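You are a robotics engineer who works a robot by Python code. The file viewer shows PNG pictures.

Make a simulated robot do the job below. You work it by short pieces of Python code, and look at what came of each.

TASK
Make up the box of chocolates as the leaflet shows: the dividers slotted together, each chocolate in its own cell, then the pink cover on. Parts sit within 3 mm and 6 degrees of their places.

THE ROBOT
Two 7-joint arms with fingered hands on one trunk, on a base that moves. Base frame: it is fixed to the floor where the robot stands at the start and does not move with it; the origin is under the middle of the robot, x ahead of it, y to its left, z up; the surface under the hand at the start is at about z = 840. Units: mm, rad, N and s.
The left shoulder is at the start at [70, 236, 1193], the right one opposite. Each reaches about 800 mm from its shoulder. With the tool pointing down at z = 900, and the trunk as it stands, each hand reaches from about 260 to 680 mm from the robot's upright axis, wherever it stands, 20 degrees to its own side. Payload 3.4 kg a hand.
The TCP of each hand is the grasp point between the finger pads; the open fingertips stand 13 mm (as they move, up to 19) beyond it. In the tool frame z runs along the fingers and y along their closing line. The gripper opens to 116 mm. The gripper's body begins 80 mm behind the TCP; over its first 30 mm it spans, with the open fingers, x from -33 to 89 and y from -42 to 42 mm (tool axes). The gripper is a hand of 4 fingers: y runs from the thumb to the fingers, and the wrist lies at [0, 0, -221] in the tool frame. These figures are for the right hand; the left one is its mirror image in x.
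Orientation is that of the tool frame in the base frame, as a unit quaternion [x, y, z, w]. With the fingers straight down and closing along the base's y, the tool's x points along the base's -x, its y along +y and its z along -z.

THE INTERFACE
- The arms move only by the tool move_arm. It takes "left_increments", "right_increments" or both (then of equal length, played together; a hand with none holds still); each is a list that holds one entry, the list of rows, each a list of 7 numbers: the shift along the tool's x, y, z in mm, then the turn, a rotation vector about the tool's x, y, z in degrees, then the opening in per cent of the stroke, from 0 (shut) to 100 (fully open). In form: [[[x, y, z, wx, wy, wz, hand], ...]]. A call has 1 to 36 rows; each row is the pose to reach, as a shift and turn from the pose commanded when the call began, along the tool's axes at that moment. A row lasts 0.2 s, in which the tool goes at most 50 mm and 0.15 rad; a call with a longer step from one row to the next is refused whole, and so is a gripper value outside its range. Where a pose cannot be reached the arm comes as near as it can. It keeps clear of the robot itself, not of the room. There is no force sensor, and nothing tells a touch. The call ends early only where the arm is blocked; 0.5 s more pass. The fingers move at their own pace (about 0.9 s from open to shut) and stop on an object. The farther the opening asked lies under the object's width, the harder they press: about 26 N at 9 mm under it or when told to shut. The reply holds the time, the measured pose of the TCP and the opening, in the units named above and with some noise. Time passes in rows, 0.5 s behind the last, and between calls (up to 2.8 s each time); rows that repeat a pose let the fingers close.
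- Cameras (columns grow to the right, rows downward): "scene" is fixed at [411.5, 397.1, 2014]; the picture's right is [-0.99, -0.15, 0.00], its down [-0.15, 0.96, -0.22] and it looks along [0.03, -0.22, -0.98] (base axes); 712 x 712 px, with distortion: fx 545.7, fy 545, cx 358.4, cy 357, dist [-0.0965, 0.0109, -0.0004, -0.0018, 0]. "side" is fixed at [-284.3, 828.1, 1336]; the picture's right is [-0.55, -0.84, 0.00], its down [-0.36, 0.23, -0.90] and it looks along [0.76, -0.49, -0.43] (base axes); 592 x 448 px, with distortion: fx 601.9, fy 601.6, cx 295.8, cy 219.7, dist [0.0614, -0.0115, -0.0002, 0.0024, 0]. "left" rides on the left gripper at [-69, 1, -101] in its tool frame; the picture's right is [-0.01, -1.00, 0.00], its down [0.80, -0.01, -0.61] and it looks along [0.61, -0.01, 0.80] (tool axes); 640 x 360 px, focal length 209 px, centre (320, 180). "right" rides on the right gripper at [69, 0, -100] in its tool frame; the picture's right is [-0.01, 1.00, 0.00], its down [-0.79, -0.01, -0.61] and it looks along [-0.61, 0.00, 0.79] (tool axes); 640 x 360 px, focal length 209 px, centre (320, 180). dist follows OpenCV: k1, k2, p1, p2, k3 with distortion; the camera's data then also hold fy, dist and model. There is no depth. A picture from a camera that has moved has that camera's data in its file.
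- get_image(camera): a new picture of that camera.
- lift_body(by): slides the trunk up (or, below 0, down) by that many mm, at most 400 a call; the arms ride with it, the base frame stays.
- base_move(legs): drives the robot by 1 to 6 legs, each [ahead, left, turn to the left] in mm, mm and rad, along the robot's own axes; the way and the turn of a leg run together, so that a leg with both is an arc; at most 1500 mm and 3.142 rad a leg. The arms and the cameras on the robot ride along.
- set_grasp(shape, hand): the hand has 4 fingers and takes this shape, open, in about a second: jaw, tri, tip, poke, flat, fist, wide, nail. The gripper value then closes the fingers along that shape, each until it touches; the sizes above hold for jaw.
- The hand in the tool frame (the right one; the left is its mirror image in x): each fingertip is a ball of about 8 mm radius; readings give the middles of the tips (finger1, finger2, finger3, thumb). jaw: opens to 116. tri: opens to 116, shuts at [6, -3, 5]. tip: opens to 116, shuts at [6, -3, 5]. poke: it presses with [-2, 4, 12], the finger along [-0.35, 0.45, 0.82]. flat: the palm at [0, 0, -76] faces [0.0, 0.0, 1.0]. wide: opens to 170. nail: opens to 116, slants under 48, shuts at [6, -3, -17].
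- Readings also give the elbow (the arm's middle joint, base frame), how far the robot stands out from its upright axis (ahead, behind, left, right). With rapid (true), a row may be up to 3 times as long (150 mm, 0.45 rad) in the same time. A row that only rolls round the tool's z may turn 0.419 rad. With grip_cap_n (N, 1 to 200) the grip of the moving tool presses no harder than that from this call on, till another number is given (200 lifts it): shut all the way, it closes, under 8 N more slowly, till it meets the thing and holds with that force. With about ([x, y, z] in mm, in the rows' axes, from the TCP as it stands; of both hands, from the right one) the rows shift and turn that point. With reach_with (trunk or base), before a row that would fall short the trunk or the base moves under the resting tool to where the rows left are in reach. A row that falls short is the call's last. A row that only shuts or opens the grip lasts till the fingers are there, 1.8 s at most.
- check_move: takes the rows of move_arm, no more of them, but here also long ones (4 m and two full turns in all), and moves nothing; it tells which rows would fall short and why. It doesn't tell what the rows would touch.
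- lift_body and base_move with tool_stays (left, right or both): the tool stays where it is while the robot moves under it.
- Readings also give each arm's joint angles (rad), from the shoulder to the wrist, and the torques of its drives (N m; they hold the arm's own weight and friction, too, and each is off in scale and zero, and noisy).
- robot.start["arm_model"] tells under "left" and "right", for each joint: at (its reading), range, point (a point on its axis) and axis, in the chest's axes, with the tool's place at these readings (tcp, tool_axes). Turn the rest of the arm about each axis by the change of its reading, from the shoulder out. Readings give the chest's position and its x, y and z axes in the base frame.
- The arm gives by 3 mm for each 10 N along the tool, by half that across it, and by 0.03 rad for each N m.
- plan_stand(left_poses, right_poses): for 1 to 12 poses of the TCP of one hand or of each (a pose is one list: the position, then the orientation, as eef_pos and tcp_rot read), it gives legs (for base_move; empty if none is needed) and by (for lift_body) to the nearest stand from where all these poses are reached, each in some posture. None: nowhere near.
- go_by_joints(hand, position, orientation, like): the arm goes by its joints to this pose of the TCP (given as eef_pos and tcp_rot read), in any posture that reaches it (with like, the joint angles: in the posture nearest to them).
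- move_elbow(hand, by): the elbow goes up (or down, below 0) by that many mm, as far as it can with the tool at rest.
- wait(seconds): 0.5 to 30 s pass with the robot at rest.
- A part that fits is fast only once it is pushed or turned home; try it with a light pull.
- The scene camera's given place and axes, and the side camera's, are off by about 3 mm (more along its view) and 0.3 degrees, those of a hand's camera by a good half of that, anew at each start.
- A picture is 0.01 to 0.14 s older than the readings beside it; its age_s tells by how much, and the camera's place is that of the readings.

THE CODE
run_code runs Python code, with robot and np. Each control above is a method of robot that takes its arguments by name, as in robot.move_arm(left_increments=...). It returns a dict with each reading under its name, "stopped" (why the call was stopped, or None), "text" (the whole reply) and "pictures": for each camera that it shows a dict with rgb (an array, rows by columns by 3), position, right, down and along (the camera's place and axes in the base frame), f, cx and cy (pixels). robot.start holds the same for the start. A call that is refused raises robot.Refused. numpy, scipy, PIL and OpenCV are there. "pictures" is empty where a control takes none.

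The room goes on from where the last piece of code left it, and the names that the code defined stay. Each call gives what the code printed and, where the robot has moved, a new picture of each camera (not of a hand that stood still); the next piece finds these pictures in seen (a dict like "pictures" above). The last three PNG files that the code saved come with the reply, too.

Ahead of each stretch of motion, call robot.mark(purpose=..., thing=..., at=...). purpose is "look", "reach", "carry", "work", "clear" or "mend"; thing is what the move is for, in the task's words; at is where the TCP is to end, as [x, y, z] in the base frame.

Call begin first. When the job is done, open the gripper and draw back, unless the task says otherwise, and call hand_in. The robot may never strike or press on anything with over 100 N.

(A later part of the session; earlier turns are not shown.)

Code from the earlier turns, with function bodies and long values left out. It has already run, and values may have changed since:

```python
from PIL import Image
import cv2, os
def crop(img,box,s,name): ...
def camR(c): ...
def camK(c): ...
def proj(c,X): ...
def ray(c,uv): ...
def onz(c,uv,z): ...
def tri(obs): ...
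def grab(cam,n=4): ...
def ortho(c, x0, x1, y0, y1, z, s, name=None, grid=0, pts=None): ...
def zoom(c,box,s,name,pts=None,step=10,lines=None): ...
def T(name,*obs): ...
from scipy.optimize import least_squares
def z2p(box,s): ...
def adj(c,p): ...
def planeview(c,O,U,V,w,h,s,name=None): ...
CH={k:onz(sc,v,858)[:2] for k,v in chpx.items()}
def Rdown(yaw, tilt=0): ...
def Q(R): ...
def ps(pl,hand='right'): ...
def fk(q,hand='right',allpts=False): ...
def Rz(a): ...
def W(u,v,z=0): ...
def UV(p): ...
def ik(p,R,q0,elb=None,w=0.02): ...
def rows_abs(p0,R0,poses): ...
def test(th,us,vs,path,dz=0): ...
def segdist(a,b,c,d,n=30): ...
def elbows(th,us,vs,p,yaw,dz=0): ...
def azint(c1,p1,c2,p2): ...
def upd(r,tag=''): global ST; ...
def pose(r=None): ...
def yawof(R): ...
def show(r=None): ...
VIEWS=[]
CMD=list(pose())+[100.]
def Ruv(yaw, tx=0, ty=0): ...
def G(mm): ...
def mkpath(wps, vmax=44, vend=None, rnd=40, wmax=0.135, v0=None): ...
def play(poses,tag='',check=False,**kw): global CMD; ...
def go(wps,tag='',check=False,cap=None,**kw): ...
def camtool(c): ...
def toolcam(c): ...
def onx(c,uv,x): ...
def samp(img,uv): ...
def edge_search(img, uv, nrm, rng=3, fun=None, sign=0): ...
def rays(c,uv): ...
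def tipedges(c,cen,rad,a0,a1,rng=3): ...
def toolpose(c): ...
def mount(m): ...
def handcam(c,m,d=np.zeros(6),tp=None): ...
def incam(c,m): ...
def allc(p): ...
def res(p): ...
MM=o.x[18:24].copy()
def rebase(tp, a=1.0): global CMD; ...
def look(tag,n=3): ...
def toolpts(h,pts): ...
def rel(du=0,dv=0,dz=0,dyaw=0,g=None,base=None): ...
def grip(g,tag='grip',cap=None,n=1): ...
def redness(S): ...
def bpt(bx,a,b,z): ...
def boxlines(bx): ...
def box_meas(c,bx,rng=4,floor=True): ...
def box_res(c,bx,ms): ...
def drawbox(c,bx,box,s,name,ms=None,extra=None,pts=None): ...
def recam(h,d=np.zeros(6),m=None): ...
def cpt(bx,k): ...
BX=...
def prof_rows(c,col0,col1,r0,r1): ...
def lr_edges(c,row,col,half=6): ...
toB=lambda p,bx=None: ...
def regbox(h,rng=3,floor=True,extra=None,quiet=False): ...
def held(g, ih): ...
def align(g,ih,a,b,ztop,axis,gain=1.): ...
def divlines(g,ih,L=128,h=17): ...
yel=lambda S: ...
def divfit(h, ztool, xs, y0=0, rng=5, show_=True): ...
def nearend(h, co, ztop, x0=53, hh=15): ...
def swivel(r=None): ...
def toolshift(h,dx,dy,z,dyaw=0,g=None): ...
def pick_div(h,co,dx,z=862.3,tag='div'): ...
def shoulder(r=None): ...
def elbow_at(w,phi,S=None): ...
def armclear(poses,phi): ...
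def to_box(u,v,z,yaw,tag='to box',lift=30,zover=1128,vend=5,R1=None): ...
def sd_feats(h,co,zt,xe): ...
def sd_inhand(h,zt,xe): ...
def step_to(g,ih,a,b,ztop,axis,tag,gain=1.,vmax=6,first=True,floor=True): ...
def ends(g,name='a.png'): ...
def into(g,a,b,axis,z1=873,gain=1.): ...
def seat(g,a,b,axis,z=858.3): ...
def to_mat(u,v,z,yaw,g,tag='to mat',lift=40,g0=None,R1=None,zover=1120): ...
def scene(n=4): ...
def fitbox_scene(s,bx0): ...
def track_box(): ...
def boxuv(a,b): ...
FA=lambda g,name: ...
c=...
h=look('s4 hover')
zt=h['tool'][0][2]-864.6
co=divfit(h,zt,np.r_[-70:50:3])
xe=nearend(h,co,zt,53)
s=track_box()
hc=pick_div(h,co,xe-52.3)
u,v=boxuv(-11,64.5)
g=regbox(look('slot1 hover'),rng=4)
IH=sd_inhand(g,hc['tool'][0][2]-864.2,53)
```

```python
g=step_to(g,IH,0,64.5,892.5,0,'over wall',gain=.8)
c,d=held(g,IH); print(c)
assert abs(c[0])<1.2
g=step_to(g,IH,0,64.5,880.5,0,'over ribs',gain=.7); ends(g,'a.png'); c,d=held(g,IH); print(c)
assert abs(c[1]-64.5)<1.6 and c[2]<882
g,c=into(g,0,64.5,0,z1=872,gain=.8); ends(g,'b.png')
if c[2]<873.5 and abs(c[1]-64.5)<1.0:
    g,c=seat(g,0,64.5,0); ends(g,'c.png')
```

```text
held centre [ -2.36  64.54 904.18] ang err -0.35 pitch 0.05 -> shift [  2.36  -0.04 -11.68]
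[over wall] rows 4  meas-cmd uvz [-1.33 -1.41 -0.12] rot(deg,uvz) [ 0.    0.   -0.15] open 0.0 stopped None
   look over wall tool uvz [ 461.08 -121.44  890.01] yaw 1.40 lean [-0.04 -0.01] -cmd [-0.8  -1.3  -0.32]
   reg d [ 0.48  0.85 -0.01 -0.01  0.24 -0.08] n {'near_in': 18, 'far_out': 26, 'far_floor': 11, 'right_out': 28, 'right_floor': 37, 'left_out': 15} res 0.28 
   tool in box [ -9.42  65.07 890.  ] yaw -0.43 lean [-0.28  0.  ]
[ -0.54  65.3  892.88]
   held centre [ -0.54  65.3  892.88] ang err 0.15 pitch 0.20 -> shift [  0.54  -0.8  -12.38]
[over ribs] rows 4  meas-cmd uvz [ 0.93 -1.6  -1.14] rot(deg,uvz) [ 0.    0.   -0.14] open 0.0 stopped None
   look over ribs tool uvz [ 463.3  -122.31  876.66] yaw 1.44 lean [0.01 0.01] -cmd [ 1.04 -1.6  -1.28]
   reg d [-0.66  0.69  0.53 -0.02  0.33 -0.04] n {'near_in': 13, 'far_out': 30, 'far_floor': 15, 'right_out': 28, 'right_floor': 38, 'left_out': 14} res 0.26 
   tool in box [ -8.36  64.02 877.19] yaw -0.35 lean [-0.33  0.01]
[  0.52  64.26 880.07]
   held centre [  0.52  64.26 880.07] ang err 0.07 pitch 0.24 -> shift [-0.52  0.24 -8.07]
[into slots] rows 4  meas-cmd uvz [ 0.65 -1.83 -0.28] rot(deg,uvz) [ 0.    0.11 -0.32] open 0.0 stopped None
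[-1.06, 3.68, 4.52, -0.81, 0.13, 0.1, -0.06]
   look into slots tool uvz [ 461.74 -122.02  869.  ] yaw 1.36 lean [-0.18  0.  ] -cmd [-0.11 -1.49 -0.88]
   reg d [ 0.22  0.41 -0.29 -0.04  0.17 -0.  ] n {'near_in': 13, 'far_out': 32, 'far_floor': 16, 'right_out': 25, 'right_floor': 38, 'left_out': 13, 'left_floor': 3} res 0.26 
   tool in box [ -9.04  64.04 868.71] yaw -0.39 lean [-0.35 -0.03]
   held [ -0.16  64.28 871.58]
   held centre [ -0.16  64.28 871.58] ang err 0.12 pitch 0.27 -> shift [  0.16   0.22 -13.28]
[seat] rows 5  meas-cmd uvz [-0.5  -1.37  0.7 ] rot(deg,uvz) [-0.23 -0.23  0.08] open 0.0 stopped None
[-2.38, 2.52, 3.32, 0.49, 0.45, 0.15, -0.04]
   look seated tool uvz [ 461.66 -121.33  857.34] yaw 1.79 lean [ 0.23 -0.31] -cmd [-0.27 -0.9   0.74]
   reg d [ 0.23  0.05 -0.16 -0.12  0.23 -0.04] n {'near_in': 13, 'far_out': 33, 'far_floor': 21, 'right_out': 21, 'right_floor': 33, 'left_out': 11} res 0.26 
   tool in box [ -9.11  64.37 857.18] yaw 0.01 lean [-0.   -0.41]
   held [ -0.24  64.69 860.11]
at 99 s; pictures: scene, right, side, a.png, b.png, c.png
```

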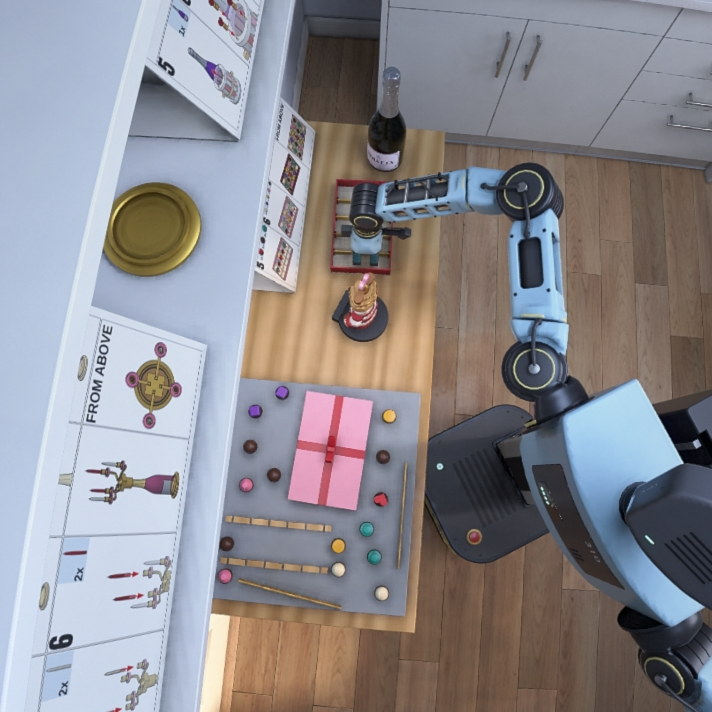

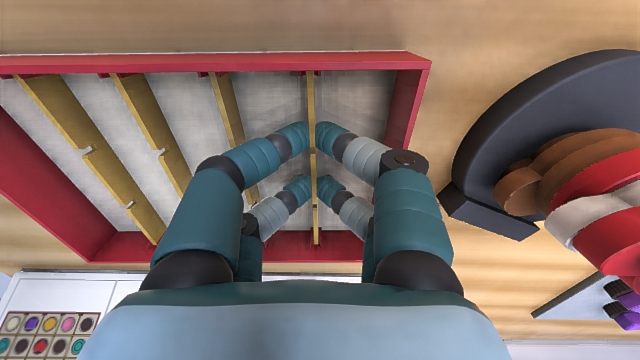

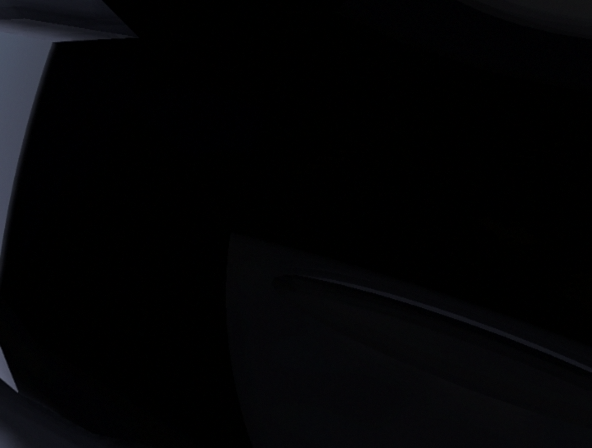

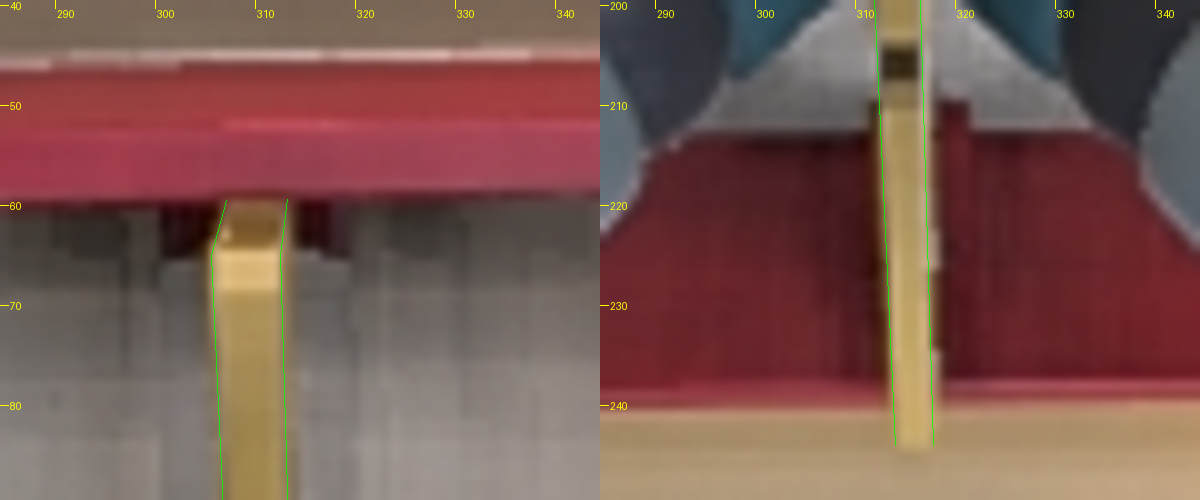

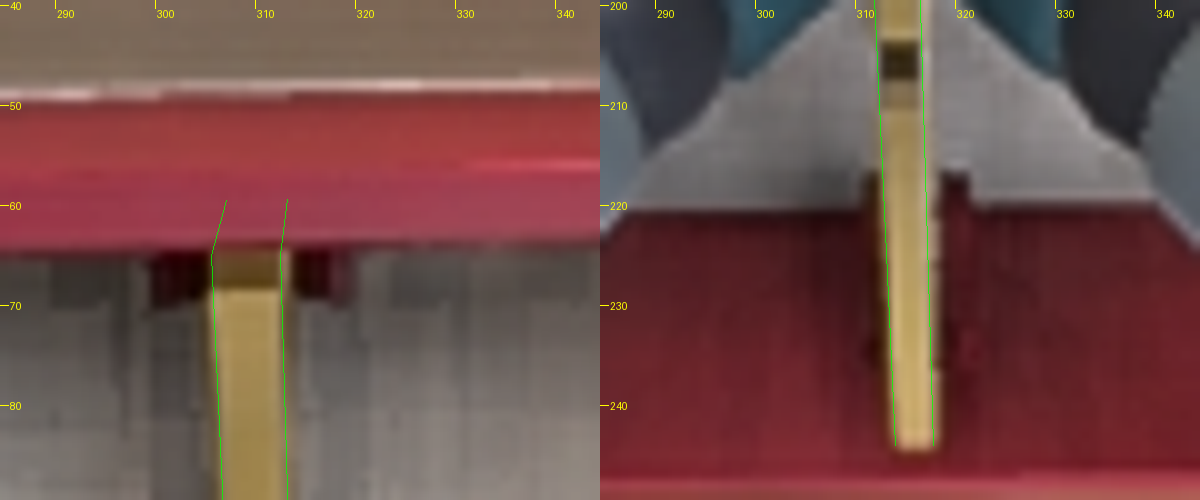

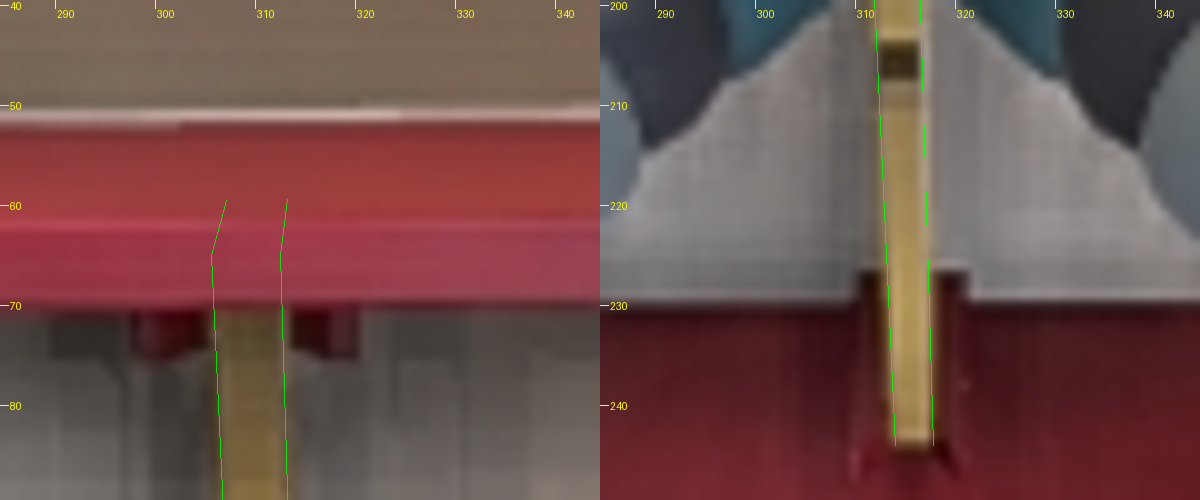

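```python
robot.mark(purpose='clear',thing='short divider',at=(CMD[0]+[0,0,50]).tolist())
grip(G(14),'open')
robot.mark(purpose='reach',thing='long divider',at=W(340.5,467.3,862).tolist())
r=to_mat(341.5,492,890,-90,G(15)); show()
h=look('L1 hover'); zt=h['tool'][0][2]-864.4
co=divfit(h,zt,np.r_[-140:55:4]); 
s=track_box()
zoom(h,(120,0,520,290),3.6,'a.png',step=20)
```

```text
[open] rows 1  meas-cmd uvz [-0.7  -1.36 -0.3 ] rot(deg,uvz) [-0.12 -0.11  0.08] open 13.8 stopped None
   arm-stack axis distance 107
[to mat] rows 30  meas-cmd uvz [-0.85 -1.98  0.4 ] rot(deg,uvz) [-0.17 -0.32  0.15] open 13.9 stopped None
   swivel -10 elbow [ 445.  206. 1120.]
t 108.3 stopped None uvz [340.65 490.02 890.4 ] yaw -89.85 zax [0.0056, -0.003, -1.0] open 13.9
  q [1.265, 0.567, -1.546, 2.066, 1.272, -1.573, 2.019] elbow [ 445.  206. 1120.] base [-24.7, 361.1, 0.582] chest [-18.4, 362.7, 1194.5]
  tips [[19.3, 14.8, 4.8], [-19.2, 15.5, 5.6], [-19.3, -14.9, 5.4], [19.3, -16.2, 4.9]] tq [9.81, 0.11, 5.3, 2.06, 0.14, -0.01, 0.07]
   look L1 hover tool uvz [340.19 490.1  890.33] yaw -89.90 lean [ 0.26 -0.15] -cmd [-1.31 -1.9   0.33]
   divfit n 49/49 y(0)=0.09 yaw 0.32 deg width 3.30
   box by scene [ 474.21 -185.22    2.49] was [ 472.95 -185.34    1.75] n 286
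at 108 s; pictures: scene, right, side, a.png
```

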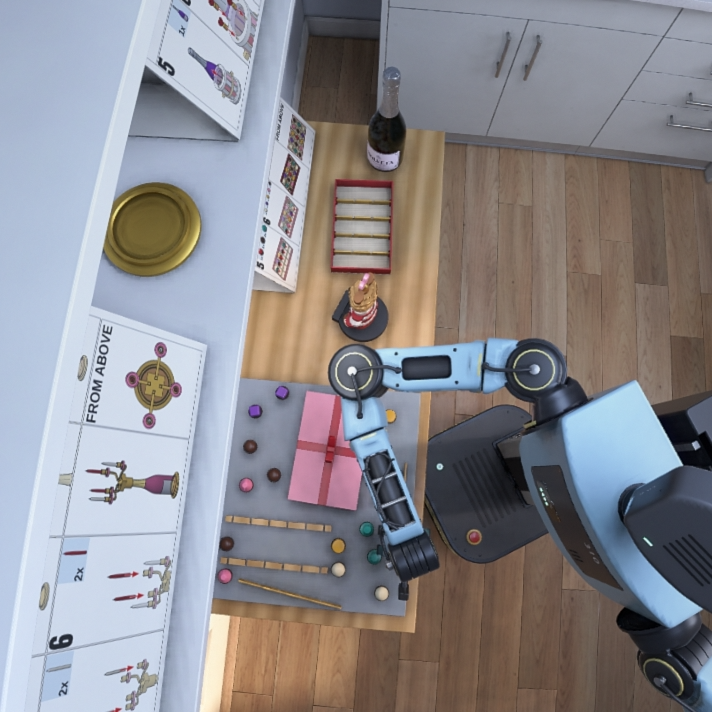

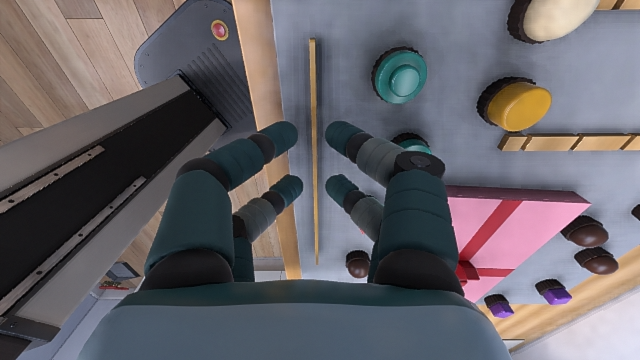

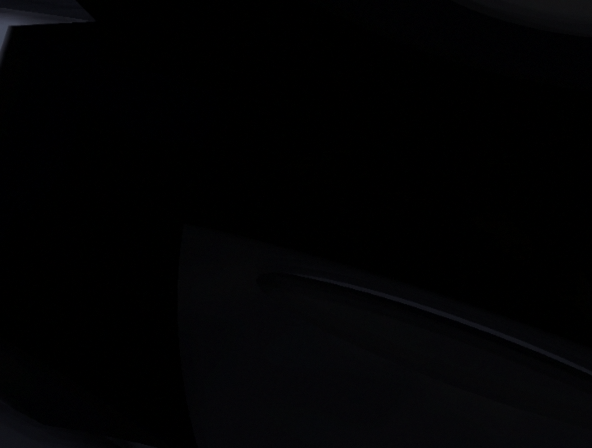

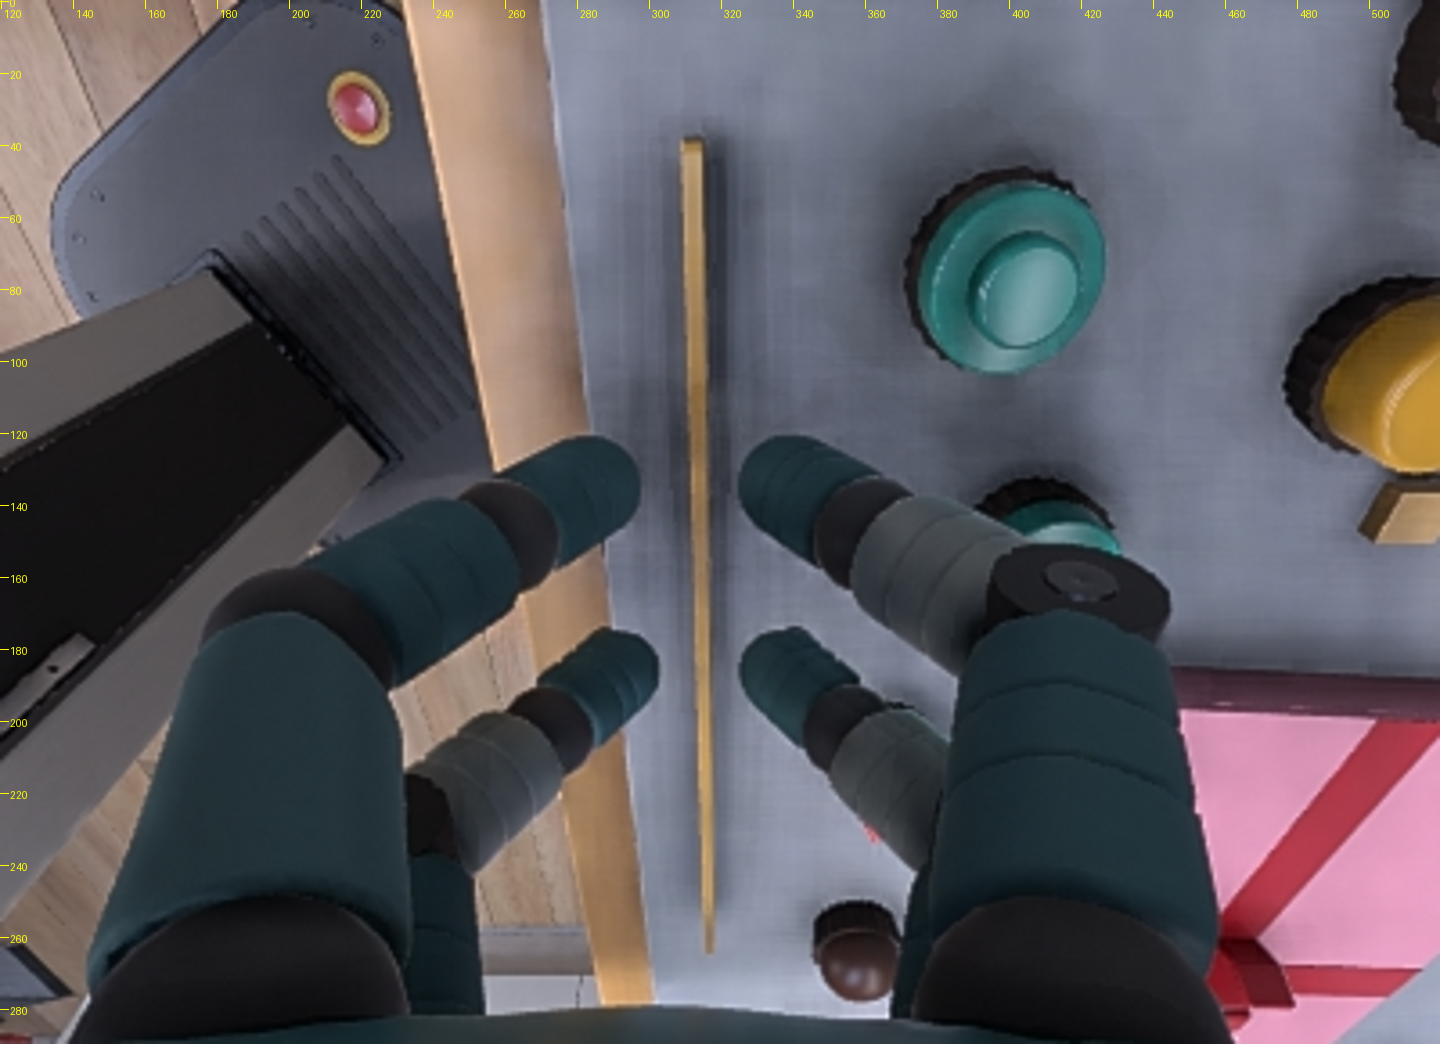

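```python
hL1=h; xe=nearend(h,co,zt,62); xeL1=xe; print(xe, prof_rows(h,312,312,34,46).tolist())
tcm=incam(h,MM); far=edge_search(h['rgb'].astype(float),np.array([[316.6,264.]]),np.array([[0,1.]]),4,fun=yel,sign=-1)[0][0]; print(far,onz(tcm,far,zt))
t=toolshift(h,xe-85.5,np.polyval(co,xe-85.5)-.3,862.3,-np.degrees(co[0]))
go([(t[0]+[0,0,14],t[1],t[2]),t],'down',vmax=12,vend=2.5,v0=8,rnd=8)
hb=look('L1 before close',2)
grip(0,'close',cap=15); hc=look('L1 closed',3)
zoom(hc,(120,0,520,290),3.6,'a.png',step=20)
```

```text
61.70858240758225 [[34, 107, 112, 128], [35, 106, 110, 125], [36, 106, 110, 123], [37, 95, 96, 103], [38, 77, 69, 62], [39, 111, 91, 63], [40, 153, 123, 76], [41, 162, 129, 77], [42, 177, 144, 98], [43, 187, 157, 116], [44, 182, 152, 114], [45, 184, 154, 115]]
[316.6  264.42] [-152.67   -0.39   25.93]
[down] rows 6  meas-cmd uvz [-0.41 -2.14 -0.37] rot(deg,uvz) [-0.01 -0.32 -0.1 ] open 13.9 stopped None
   look L1 before close tool uvz [340.34 466.15 861.74] yaw -90.38 lean [ 0.27 -0.  ] -cmd [-0.86 -2.06 -0.23]
[close] rows 1  meas-cmd uvz [-1.08 -1.7   1.33] rot(deg,uvz) [ 0.07 -0.25 -0.1 ] open 0.0 stopped None
   look L1 closed tool uvz [339.63 466.42 862.9 ] yaw -90.40 lean [0.17 0.03] -cmd [-1.57 -1.78  0.93]
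at 111 s; pictures: scene, right, side, a.png
```

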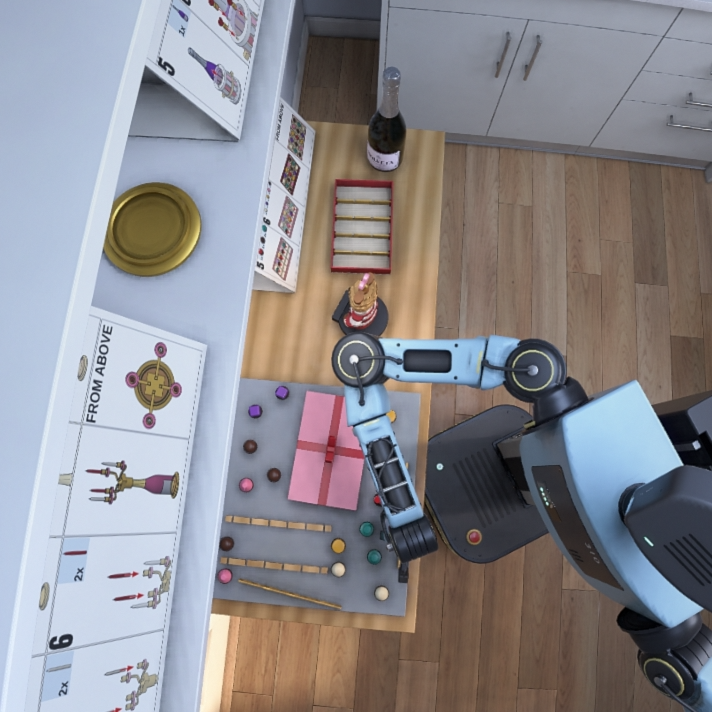

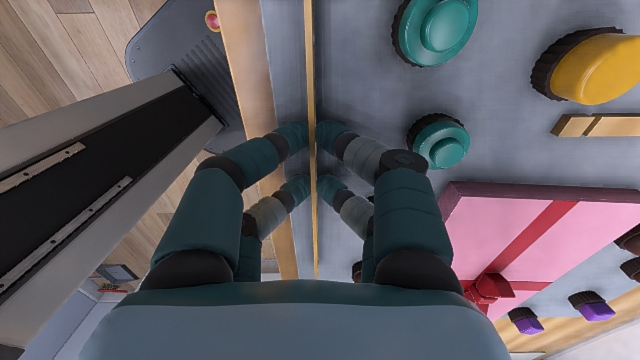

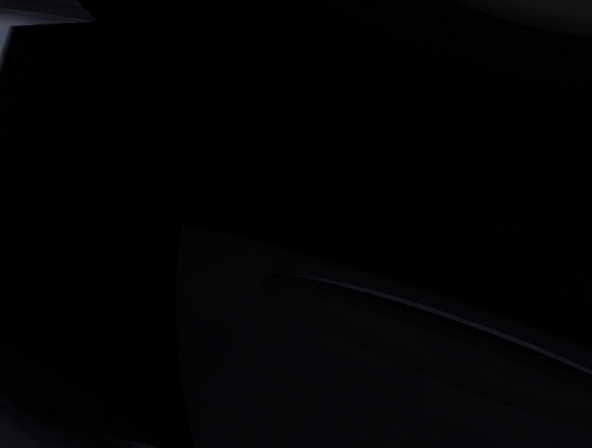

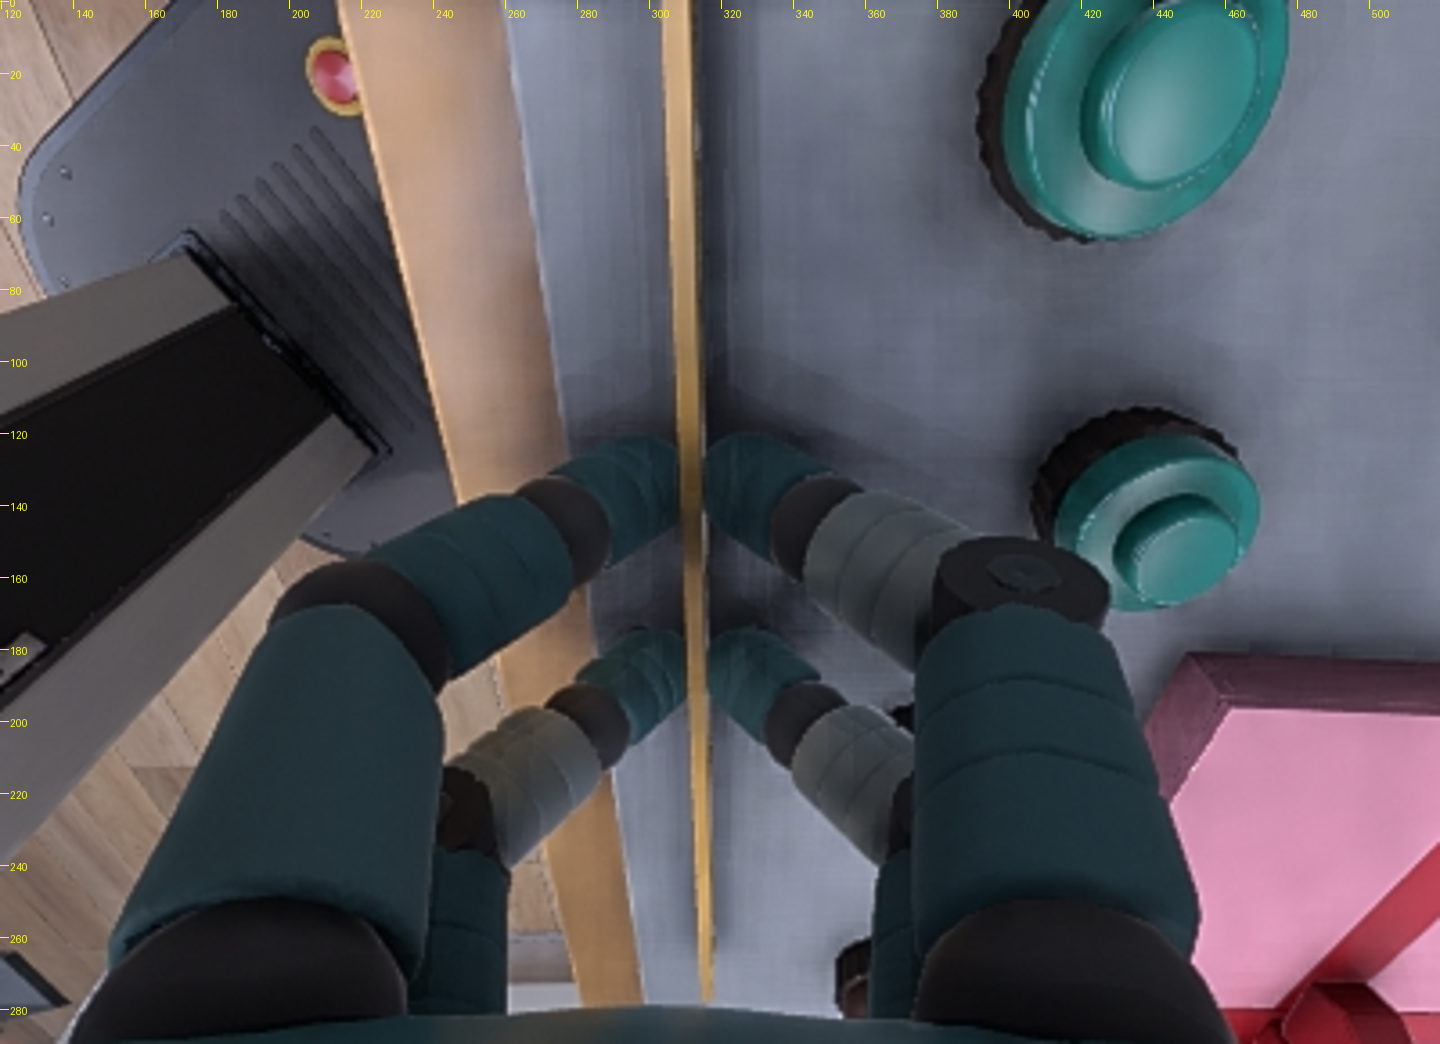

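```python
ANG=np.radians(np.arange(0,360,7.5)); CS=np.c_[np.cos(ANG),np.sin(ANG)]
def rings(prof): return np.vstack([np.c_[CS*r,np.full(len(CS),z)] for r,z in prof])
SH={'cup':[13.,14.4,10.5],'teal':[13.2,19,7.3,25.5],'yel':[12.,25.5],'dome':[12.7,13.],'pink':[13.3,11.,4.,25.5],'pur':[9.,25.5]}
KIND={'pur':'pur','yel':'yel','br':'dome','wh':'dome','pink':'pink','teal':'teal','heart':'heart'}
def kind(n): return [v for k,v in KIND.items() if n.startswith(k)][0]
def model(k,sh,yaw=0):
    c=sh['cup']; cup=rings([(c[0],0),(c[1],c[2])])
    if k=='teal': s=sh[k]; top=rings([(s[0],c[2]),(s[0],s[1]-.7),(s[0]-.7,s[1]),(s[2],s[3]-.7),(s[2]-.7,s[3])])
    elif k=='yel': s=sh[k]; top=rings([(s[0],c[2]),(s[0],s[1]-.8),(s[0]-.8,s[1])])
    elif k=='dome': s=sh[k]; top=rings([(s[0]*np.cos(a),s[1]+s[0]*np.sin(a)) for a in np.radians(np.arange(-10,90,9))])
    elif k=='pink': s=sh[k]; top=rings([(s[0],c[2]),(s[0],s[1]),(s[2],s[3])])
    elif k=='pur':
        s=sh[k]; q=np.array([[a*(s[0]-i),b*(s[0]-j),z] for a in(-1,1) for b in(-1,1) for i,j in((0,.8),(.8,0)) for z in(c[2],s[1]-.4)]); top=q@Rz(yaw).T
    else: top=rings([(3,c[2]),(3,25)]) if 'heart' not in sh else heartpts(sh,yaw)
    return cup,top
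DIRS=np.radians(np.arange(0,360,10)); DN=np.c_[np.cos(DIRS),np.sin(DIRS)]
def support(c,X):
    uv=proj(c,X); d=uv@DN.T; i=d.argmax(0); return uv[i],d.max(0),i
def isgrey(S): 
    m=S.mean(-1)+1; return ((S.max(-1)-S.min(-1))/m<.33)&(m>52)&(S[...,0]>S[...,1]*.88)&(S[...,0]<S[...,1]*1.12)
def sil_meas(c,X,rng=3,bg=isgrey):
    img=c['rgb'].astype(float); uv,_,i=support(c,X); e,w=edge_search(img,uv,DN,rng)
    o=samp(img,e+2.5*DN); o2=samp(img,e+4*DN); inn=samp(img,e-1.5*DN)
    ok=bg(o)&bg(o2)&(w>10)&(e[:,0]>4)&(e[:,0]<img.shape[1]-5)&(e[:,1]>4)&(e[:,1]<img.shape[0]-5)&(np.linalg.norm(inn-o,axis=1)>25)
    return ok,e
def sil_res(c,X,m): ok,e=m; return (support(c,X)[1]-(e*DN).sum(1))[ok]
ZM=848.
def fitxy(c,n,xy,z=None,yaw=0,rng=4,bg=isgrey,sh=None):
    M=np.vstack(model(kind(n),sh or SH,yaw)); z=ZM if z is None else z; xy=np.array(xy,float)
    for it in range(3):
        m=sil_meas(c,M+np.r_[xy,z],rng if it==0 else 2,bg)
        if m[0].sum()<6: return None,m,9
        o=least_squares(lambda p:sil_res(c,M+np.r_[p,z],m)/.5,xy,loss='cauchy'); xy=o.x
    return xy,m,np.median(np.abs(o.fun))*.5
VT={v['tag']:v for v in VIEWS}
use=[('s2 hover',['tealA','tealB','brD','whB']),('s3 hover',['tealA','tealB','yelB','whB']),('s4 hover',['yelB','whA','whB']),('L1 hover',['tealB','yelB','whA']),('L1 closed',['tealB','tealA','yelB']),('s1 hover',['tealA','brD','pinkB']),('s1 low',['tealA','tealB','pinkB','brD']),('s1 lifted',['tealA','tealB','pinkB','brD']),('div closed',['yelB','whA'])]
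items=[]
for t,ns in use:
    c=handcam(VT[t],MM)
    for n in ns:
        xy,m,e=fitxy(c,n,CH[n]+W(0,1.5)[:2],rng=6)
        if xy is not None: print(t,n,UV(xy)[:2],m[0].sum(),'%.2f'%e); items.append((t,n,xy,m))
```

```text
s2 hover tealA [409.22 478.44] 35 0.84
s2 hover tealB [389.1 533.5] 36 0.43
s2 hover brD [695.16 535.05] 23 0.26
s2 hover whB [368.25 605.64] 31 0.48
s3 hover tealA [408.37 479.17] 35 0.80
s3 hover tealB [388.31 534.76] 34 0.65
s3 hover yelB [464.27 517.99] 35 0.72
s3 hover whB [367.44 606.67] 25 0.23
s4 hover yelB [463.52 517.35] 33 0.60
s4 hover whA [459.44 565.09] 36 0.58
s4 hover whB [366.18 606.13] 29 0.40
L1 hover tealB [391.85 533.4 ] 31 0.34
L1 hover yelB [467.19 517.3 ] 32 0.41
L1 hover whA [463.11 563.47] 19 0.37
L1 closed tealB [392.15 533.97] 18 0.70
L1 closed tealA [412.16 479.79] 26 0.57
L1 closed yelB [467.09 516.89] 22 0.40
s1 hover tealA [410.49 479.4 ] 35 0.54
s1 hover brD [695.57 535.52] 22 0.35
s1 hover pinkB [691.4  599.93] 24 0.31
s1 low tealA [411.61 479.02] 35 0.62
s1 low tealB [391.68 533.44] 29 0.39
s1 low pinkB [691.52 599.82] 20 0.15
s1 low brD [695.49 535.  ] 21 0.45
s1 lifted tealA [409.2  479.28] 36 0.58
s1 lifted tealB [389.17 533.46] 32 0.40
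s1 lifted pinkB [689.37 599.49] 24 0.23
s1 lifted brD [693.57 535.39] 23 0.34
div closed yelB [464.09 517.91] 32 0.60
div closed whA [459.97 566.41] 33 0.80
at 111 s; pictures: none, as the robot has not moved
```

```python
tags=[t for t,_ in use]; cn=sorted({n for _,n,_,_ in items}); keys=['cup','teal','yel','dome','pink']
def unpack(p):
    sh=dict(SH); i=0
    for k in keys: sh[k]=list(p[i:i+len(SH[k])]); i+=len(SH[k])
    zm=p[i]; i+=1; pos={n:p[i+2*j:i+2*j+2] for j,n in enumerate(cn)}; i+=2*len(cn)
    dv={t:p[i+6*j:i+6*j+6] for j,t in enumerate(tags)}; i+=6*len(tags)
    return sh,zm,pos,dv,p[i:i+6]
ps0=np.concatenate([SH[k] for k in keys])
p=np.r_[ps0,848.5,np.concatenate([np.mean([x for _,m,x,_ in items if m==n],0) for n in cn]),np.zeros(6*len(tags)),MM]
meas={(t,n):m for t,n,_,m in items}
for it in range(3):
    def f(p):
        sh,zm,pos,dv,mm=unpack(p); Ms={k:np.vstack(model(k,sh)) for k in keys[1:]}; cams_={t:handcam(VT[t],mm,dv[t]) for t in tags}
        r=[sil_res(cams_[t],Ms[kind(n)]+np.r_[pos[n],zm],m)/.6 for (t,n),m in meas.items()]
        r+=[dv[t]/np.array([.45]*3+[.1]*3) for t in tags]+[(mm-MM)/np.array([.8,.4,1,.11,.16,.11]),(p[:len(ps0)]-ps0)/3]
        return np.concatenate(r)
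    o=least_squares(f,p,loss='soft_l1',max_nfev=12); p=o.x; sh,zm,pos,dv,mm=unpack(p)
    print({k:np.round(sh[k],2).tolist() for k in keys},zm,mm-MM,np.median(np.abs(o.fun)))
    meas={(t,n):sil_meas(handcam(VT[t],mm,dv[t]),np.vstack(model(kind(n),sh))+np.r_[pos[n],zm],2.5) for (t,n) in meas}
for n in cn: print(n,UV(pos[n]))
for t in tags: print(t,UV(dv[t][:3]),dv[t][3:])
def drawsil(c,X,m=None,s=6,pad=8):
    uv=proj(c,X); hull=cv2.convexHull(uv.astype(np.float32))[:,0]; lo=(uv.min(0)-pad).astype(int); hi=(uv.max(0)+pad).astype(int); s=min(s*3,360/max(hi-lo))
    return zoom(c,(*lo,*hi),s,None,step=0,lines=[np.vstack([hull,hull[:1]])],pts=m[1][m[0]] if m else None)
def sheet(ims,name,cols=4,w=365):
    im=Image.new('RGB',(cols*w,((len(ims)-1)//cols+1)*w))
    for i,a in enumerate(ims): im.paste(a,(i%cols*w,i//cols*w))
    im.save(name)
sheet([drawsil(handcam(VT[t],mm,dv[t]),np.vstack(model(kind(n),sh))+np.r_[pos[n],zm],meas[t,n]) for t,n in list(meas)[::2][:16]],'a.png')
```

```text
{'cup': [13.49, 14.9, 9.21], 'teal': [13.16, 18.83, 7.51, 24.6], 'yel': [12.3, 24.75], 'dome': [13.3, 12.68], 'pink': [13.3, 11.0, 4.0, 25.5]} 850.3756399334742 [-0.58  0.15 -0.01 -0.04  0.04  0.02] 0.2802963830568691
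{'cup': [13.58, 15.02, 9.43], 'teal': [13.08, 19.0, 7.53, 24.59], 'yel': [12.33, 24.76], 'dome': [13.82, 12.16], 'pink': [13.3, 11.0, 4.0, 25.5]} 850.0966858640271 [-0.53  0.08  0.   -0.    0.05  0.04] 0.27958771208538735
{'cup': [13.59, 15.01, 9.43], 'teal': [13.08, 18.99, 7.54, 24.56], 'yel': [12.33, 24.75], 'dome': [13.81, 12.18], 'pink': [13.3, 11.0, 4.0, 25.5]} 850.0638665339353 [-0.55  0.11  0.    0.02  0.06  0.04] 0.28168256893195576
brD [693.64 534.65   0.  ]
pinkB [689.46 598.44   0.  ]
tealA [410.89 479.51   0.  ]
tealB [391.13 533.45   0.  ]
whA [461.59 564.22   0.  ]
whB [370.42 604.11   0.  ]
yelB [465.74 517.     0.  ]
s2 hover [ 0.12  0.62 -0.23] [ 0.03 -0.04  0.  ]
s3 hover [ 0.07 -0.13 -0.41] [ 0.   -0.06  0.01]
s4 hover [ 0.28  0.36 -0.14] [-0.03 -0.06 -0.06]
L1 hover [-0.03  0.2   0.11] [ 0.03  0.   -0.04]
L1 closed [ 0.1  -0.31 -0.14] [-0.   -0.02  0.  ]
s1 hover [-0.22 -0.25 -0.  ] [-0.02  0.04  0.04]
s1 low [-0.97 -0.17  0.98] [-0.    0.03  0.02]
s1 lifted [1.21 0.   0.36] [ 0.    0.01 -0.05]
div closed [-0.37 -0.1  -0.02] [0.01 0.01 0.02]
at 111 s; pictures: a.png
```

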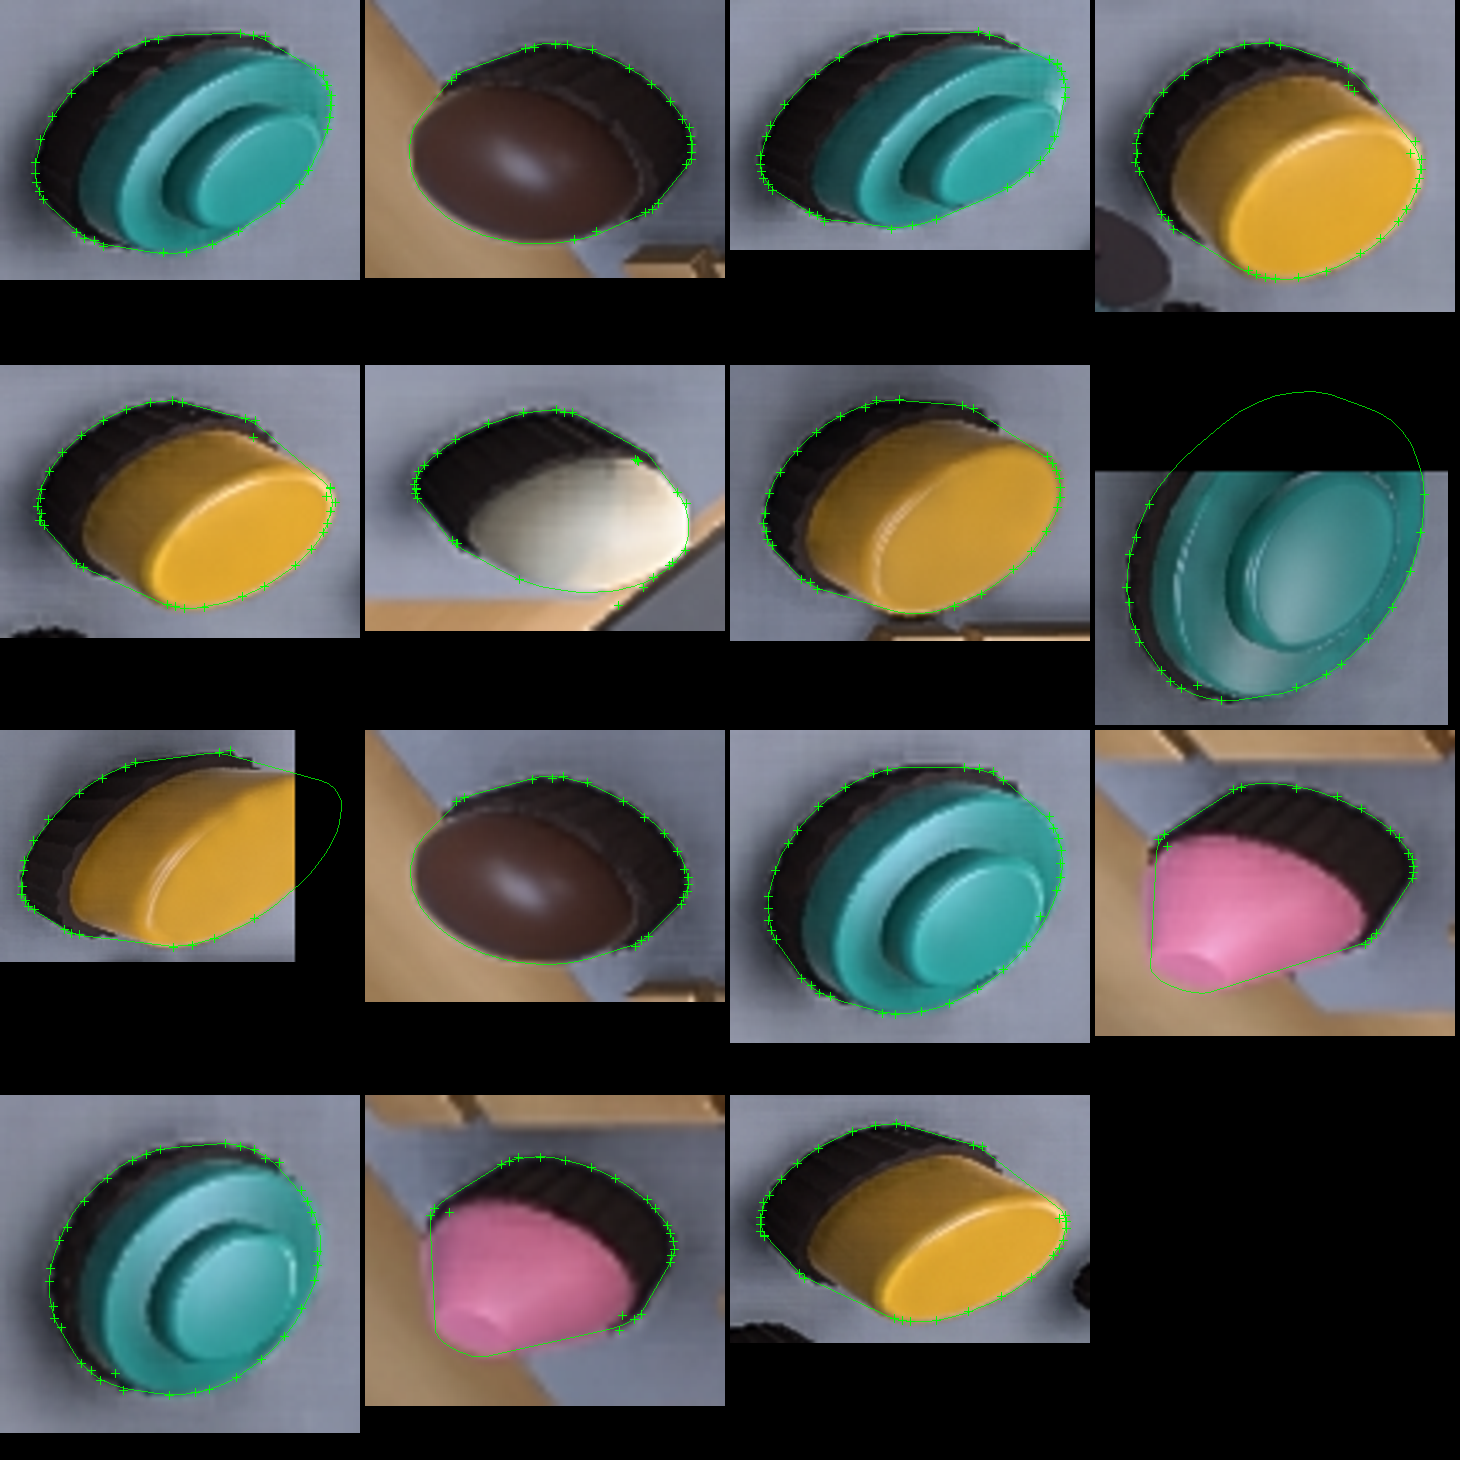

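```python
SH.update({k:list(sh[k]) for k in keys}); ZM=850.0
for n in cn: CH[n]=np.array(pos[n])
def to_box_long(a,b,yaw,z,tag):
    u,v=boxuv(a,b); y0=yawof(CMD[1]); f=lambda k:Ruv(y0+(yaw-y0)*k); p=UV(CMD[0]); g=CMD[2]
    wps=[(CMD[0]+[0,0,50],CMD[1],g),(W(p[0]+(500-p[0])*.2,p[1]+(250-p[1])*.2,1040),f(.15),g),(W(495,250,1122),f(.7),g),(W(u,v+15,1122),f(1),g),(W(u,v,990),f(1),g),(W(u,v,z),f(1),g)]
    P_=mkpath(wps,rnd=55,v0=6,vend=5); c=armclear(P_,min(swivel(),0)-5); print('   arm-stack axis distance %.0f'%c); assert c>90
    # carried thing against the stack
    st=[(W(456,28,z_),r_) for z_,r_ in [(z_,52) for z_ in range(850,1040,10)]+[(1050,30),(1060,22),(1070,22),(1080,20)]]
    pts=np.array([[x,y,zz] for x in np.arange(-130,92,10) for y,zz in ((0,14),)]+[[x,y,-35] for x in (-30,30) for y in (-56,56)]+[[x,y,zz] for x in (50,90) for y in (-18,18) for zz in (-82,-120)])
    m=min(np.hypot(max(np.linalg.norm((q-s)[:2])-r_,0),q[2]-s[2]) for pp,R,_ in P_ for q in pts@R.T+pp for s,r_ in st); print('   load-stack gap %.0f'%m); assert m>15
    return play(P_,tag,check=True)
robot.mark(purpose='carry',thing='long divider',at=bpt(BX,21.5,21.2,858).tolist())
r=to_box_long(22,22.5,BX[2]-90,903,'to box'); show()
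h=look('L1 box hover')
co=divfit(h,-1.8,np.r_[-120:-38:4,-8:6:3,32:72:3])
drawbox(h,BX,(120,0,520,290),3.6,'a.png')
```

```text
arm-stack axis distance 130
   load-stack gap 32
[to box] rows 31  meas-cmd uvz [-1.5  -2.06  0.2 ] rot(deg,uvz) [ 0.08 -0.24  0.08] open 0.0 stopped None
t 118.3 stopped None uvz [ 493.72 -163.85  903.2 ] yaw -87.42 zax [0.0043, 0.0014, -1.0] open 0.0
  q [1.218, 2.079, -1.669, 1.403, 1.822, -1.199, -0.251] elbow [ 219.  -77. 1228.] base [-24.7, 361.1, 0.582] chest [-19.4, 360.5, 1193.0]
  tips [[19.0, 5.7, 4.5], [-18.9, 7.8, 4.1], [-19.1, -6.2, 4.1], [17.4, -5.7, 4.3]] tq [-1.19, 4.8, 4.97, -1.11, 0.08, 0.01, 0.01]
   look L1 box hover tool uvz [ 494.22 -163.26  903.08] yaw -87.39 lean [0.19 0.06] -cmd [-1.   -1.47  0.08]
   divfit n 36/40 y(0)=-0.18 yaw -0.45 deg width 3.17
at 118 s; pictures: scene, right, side, a.png
```

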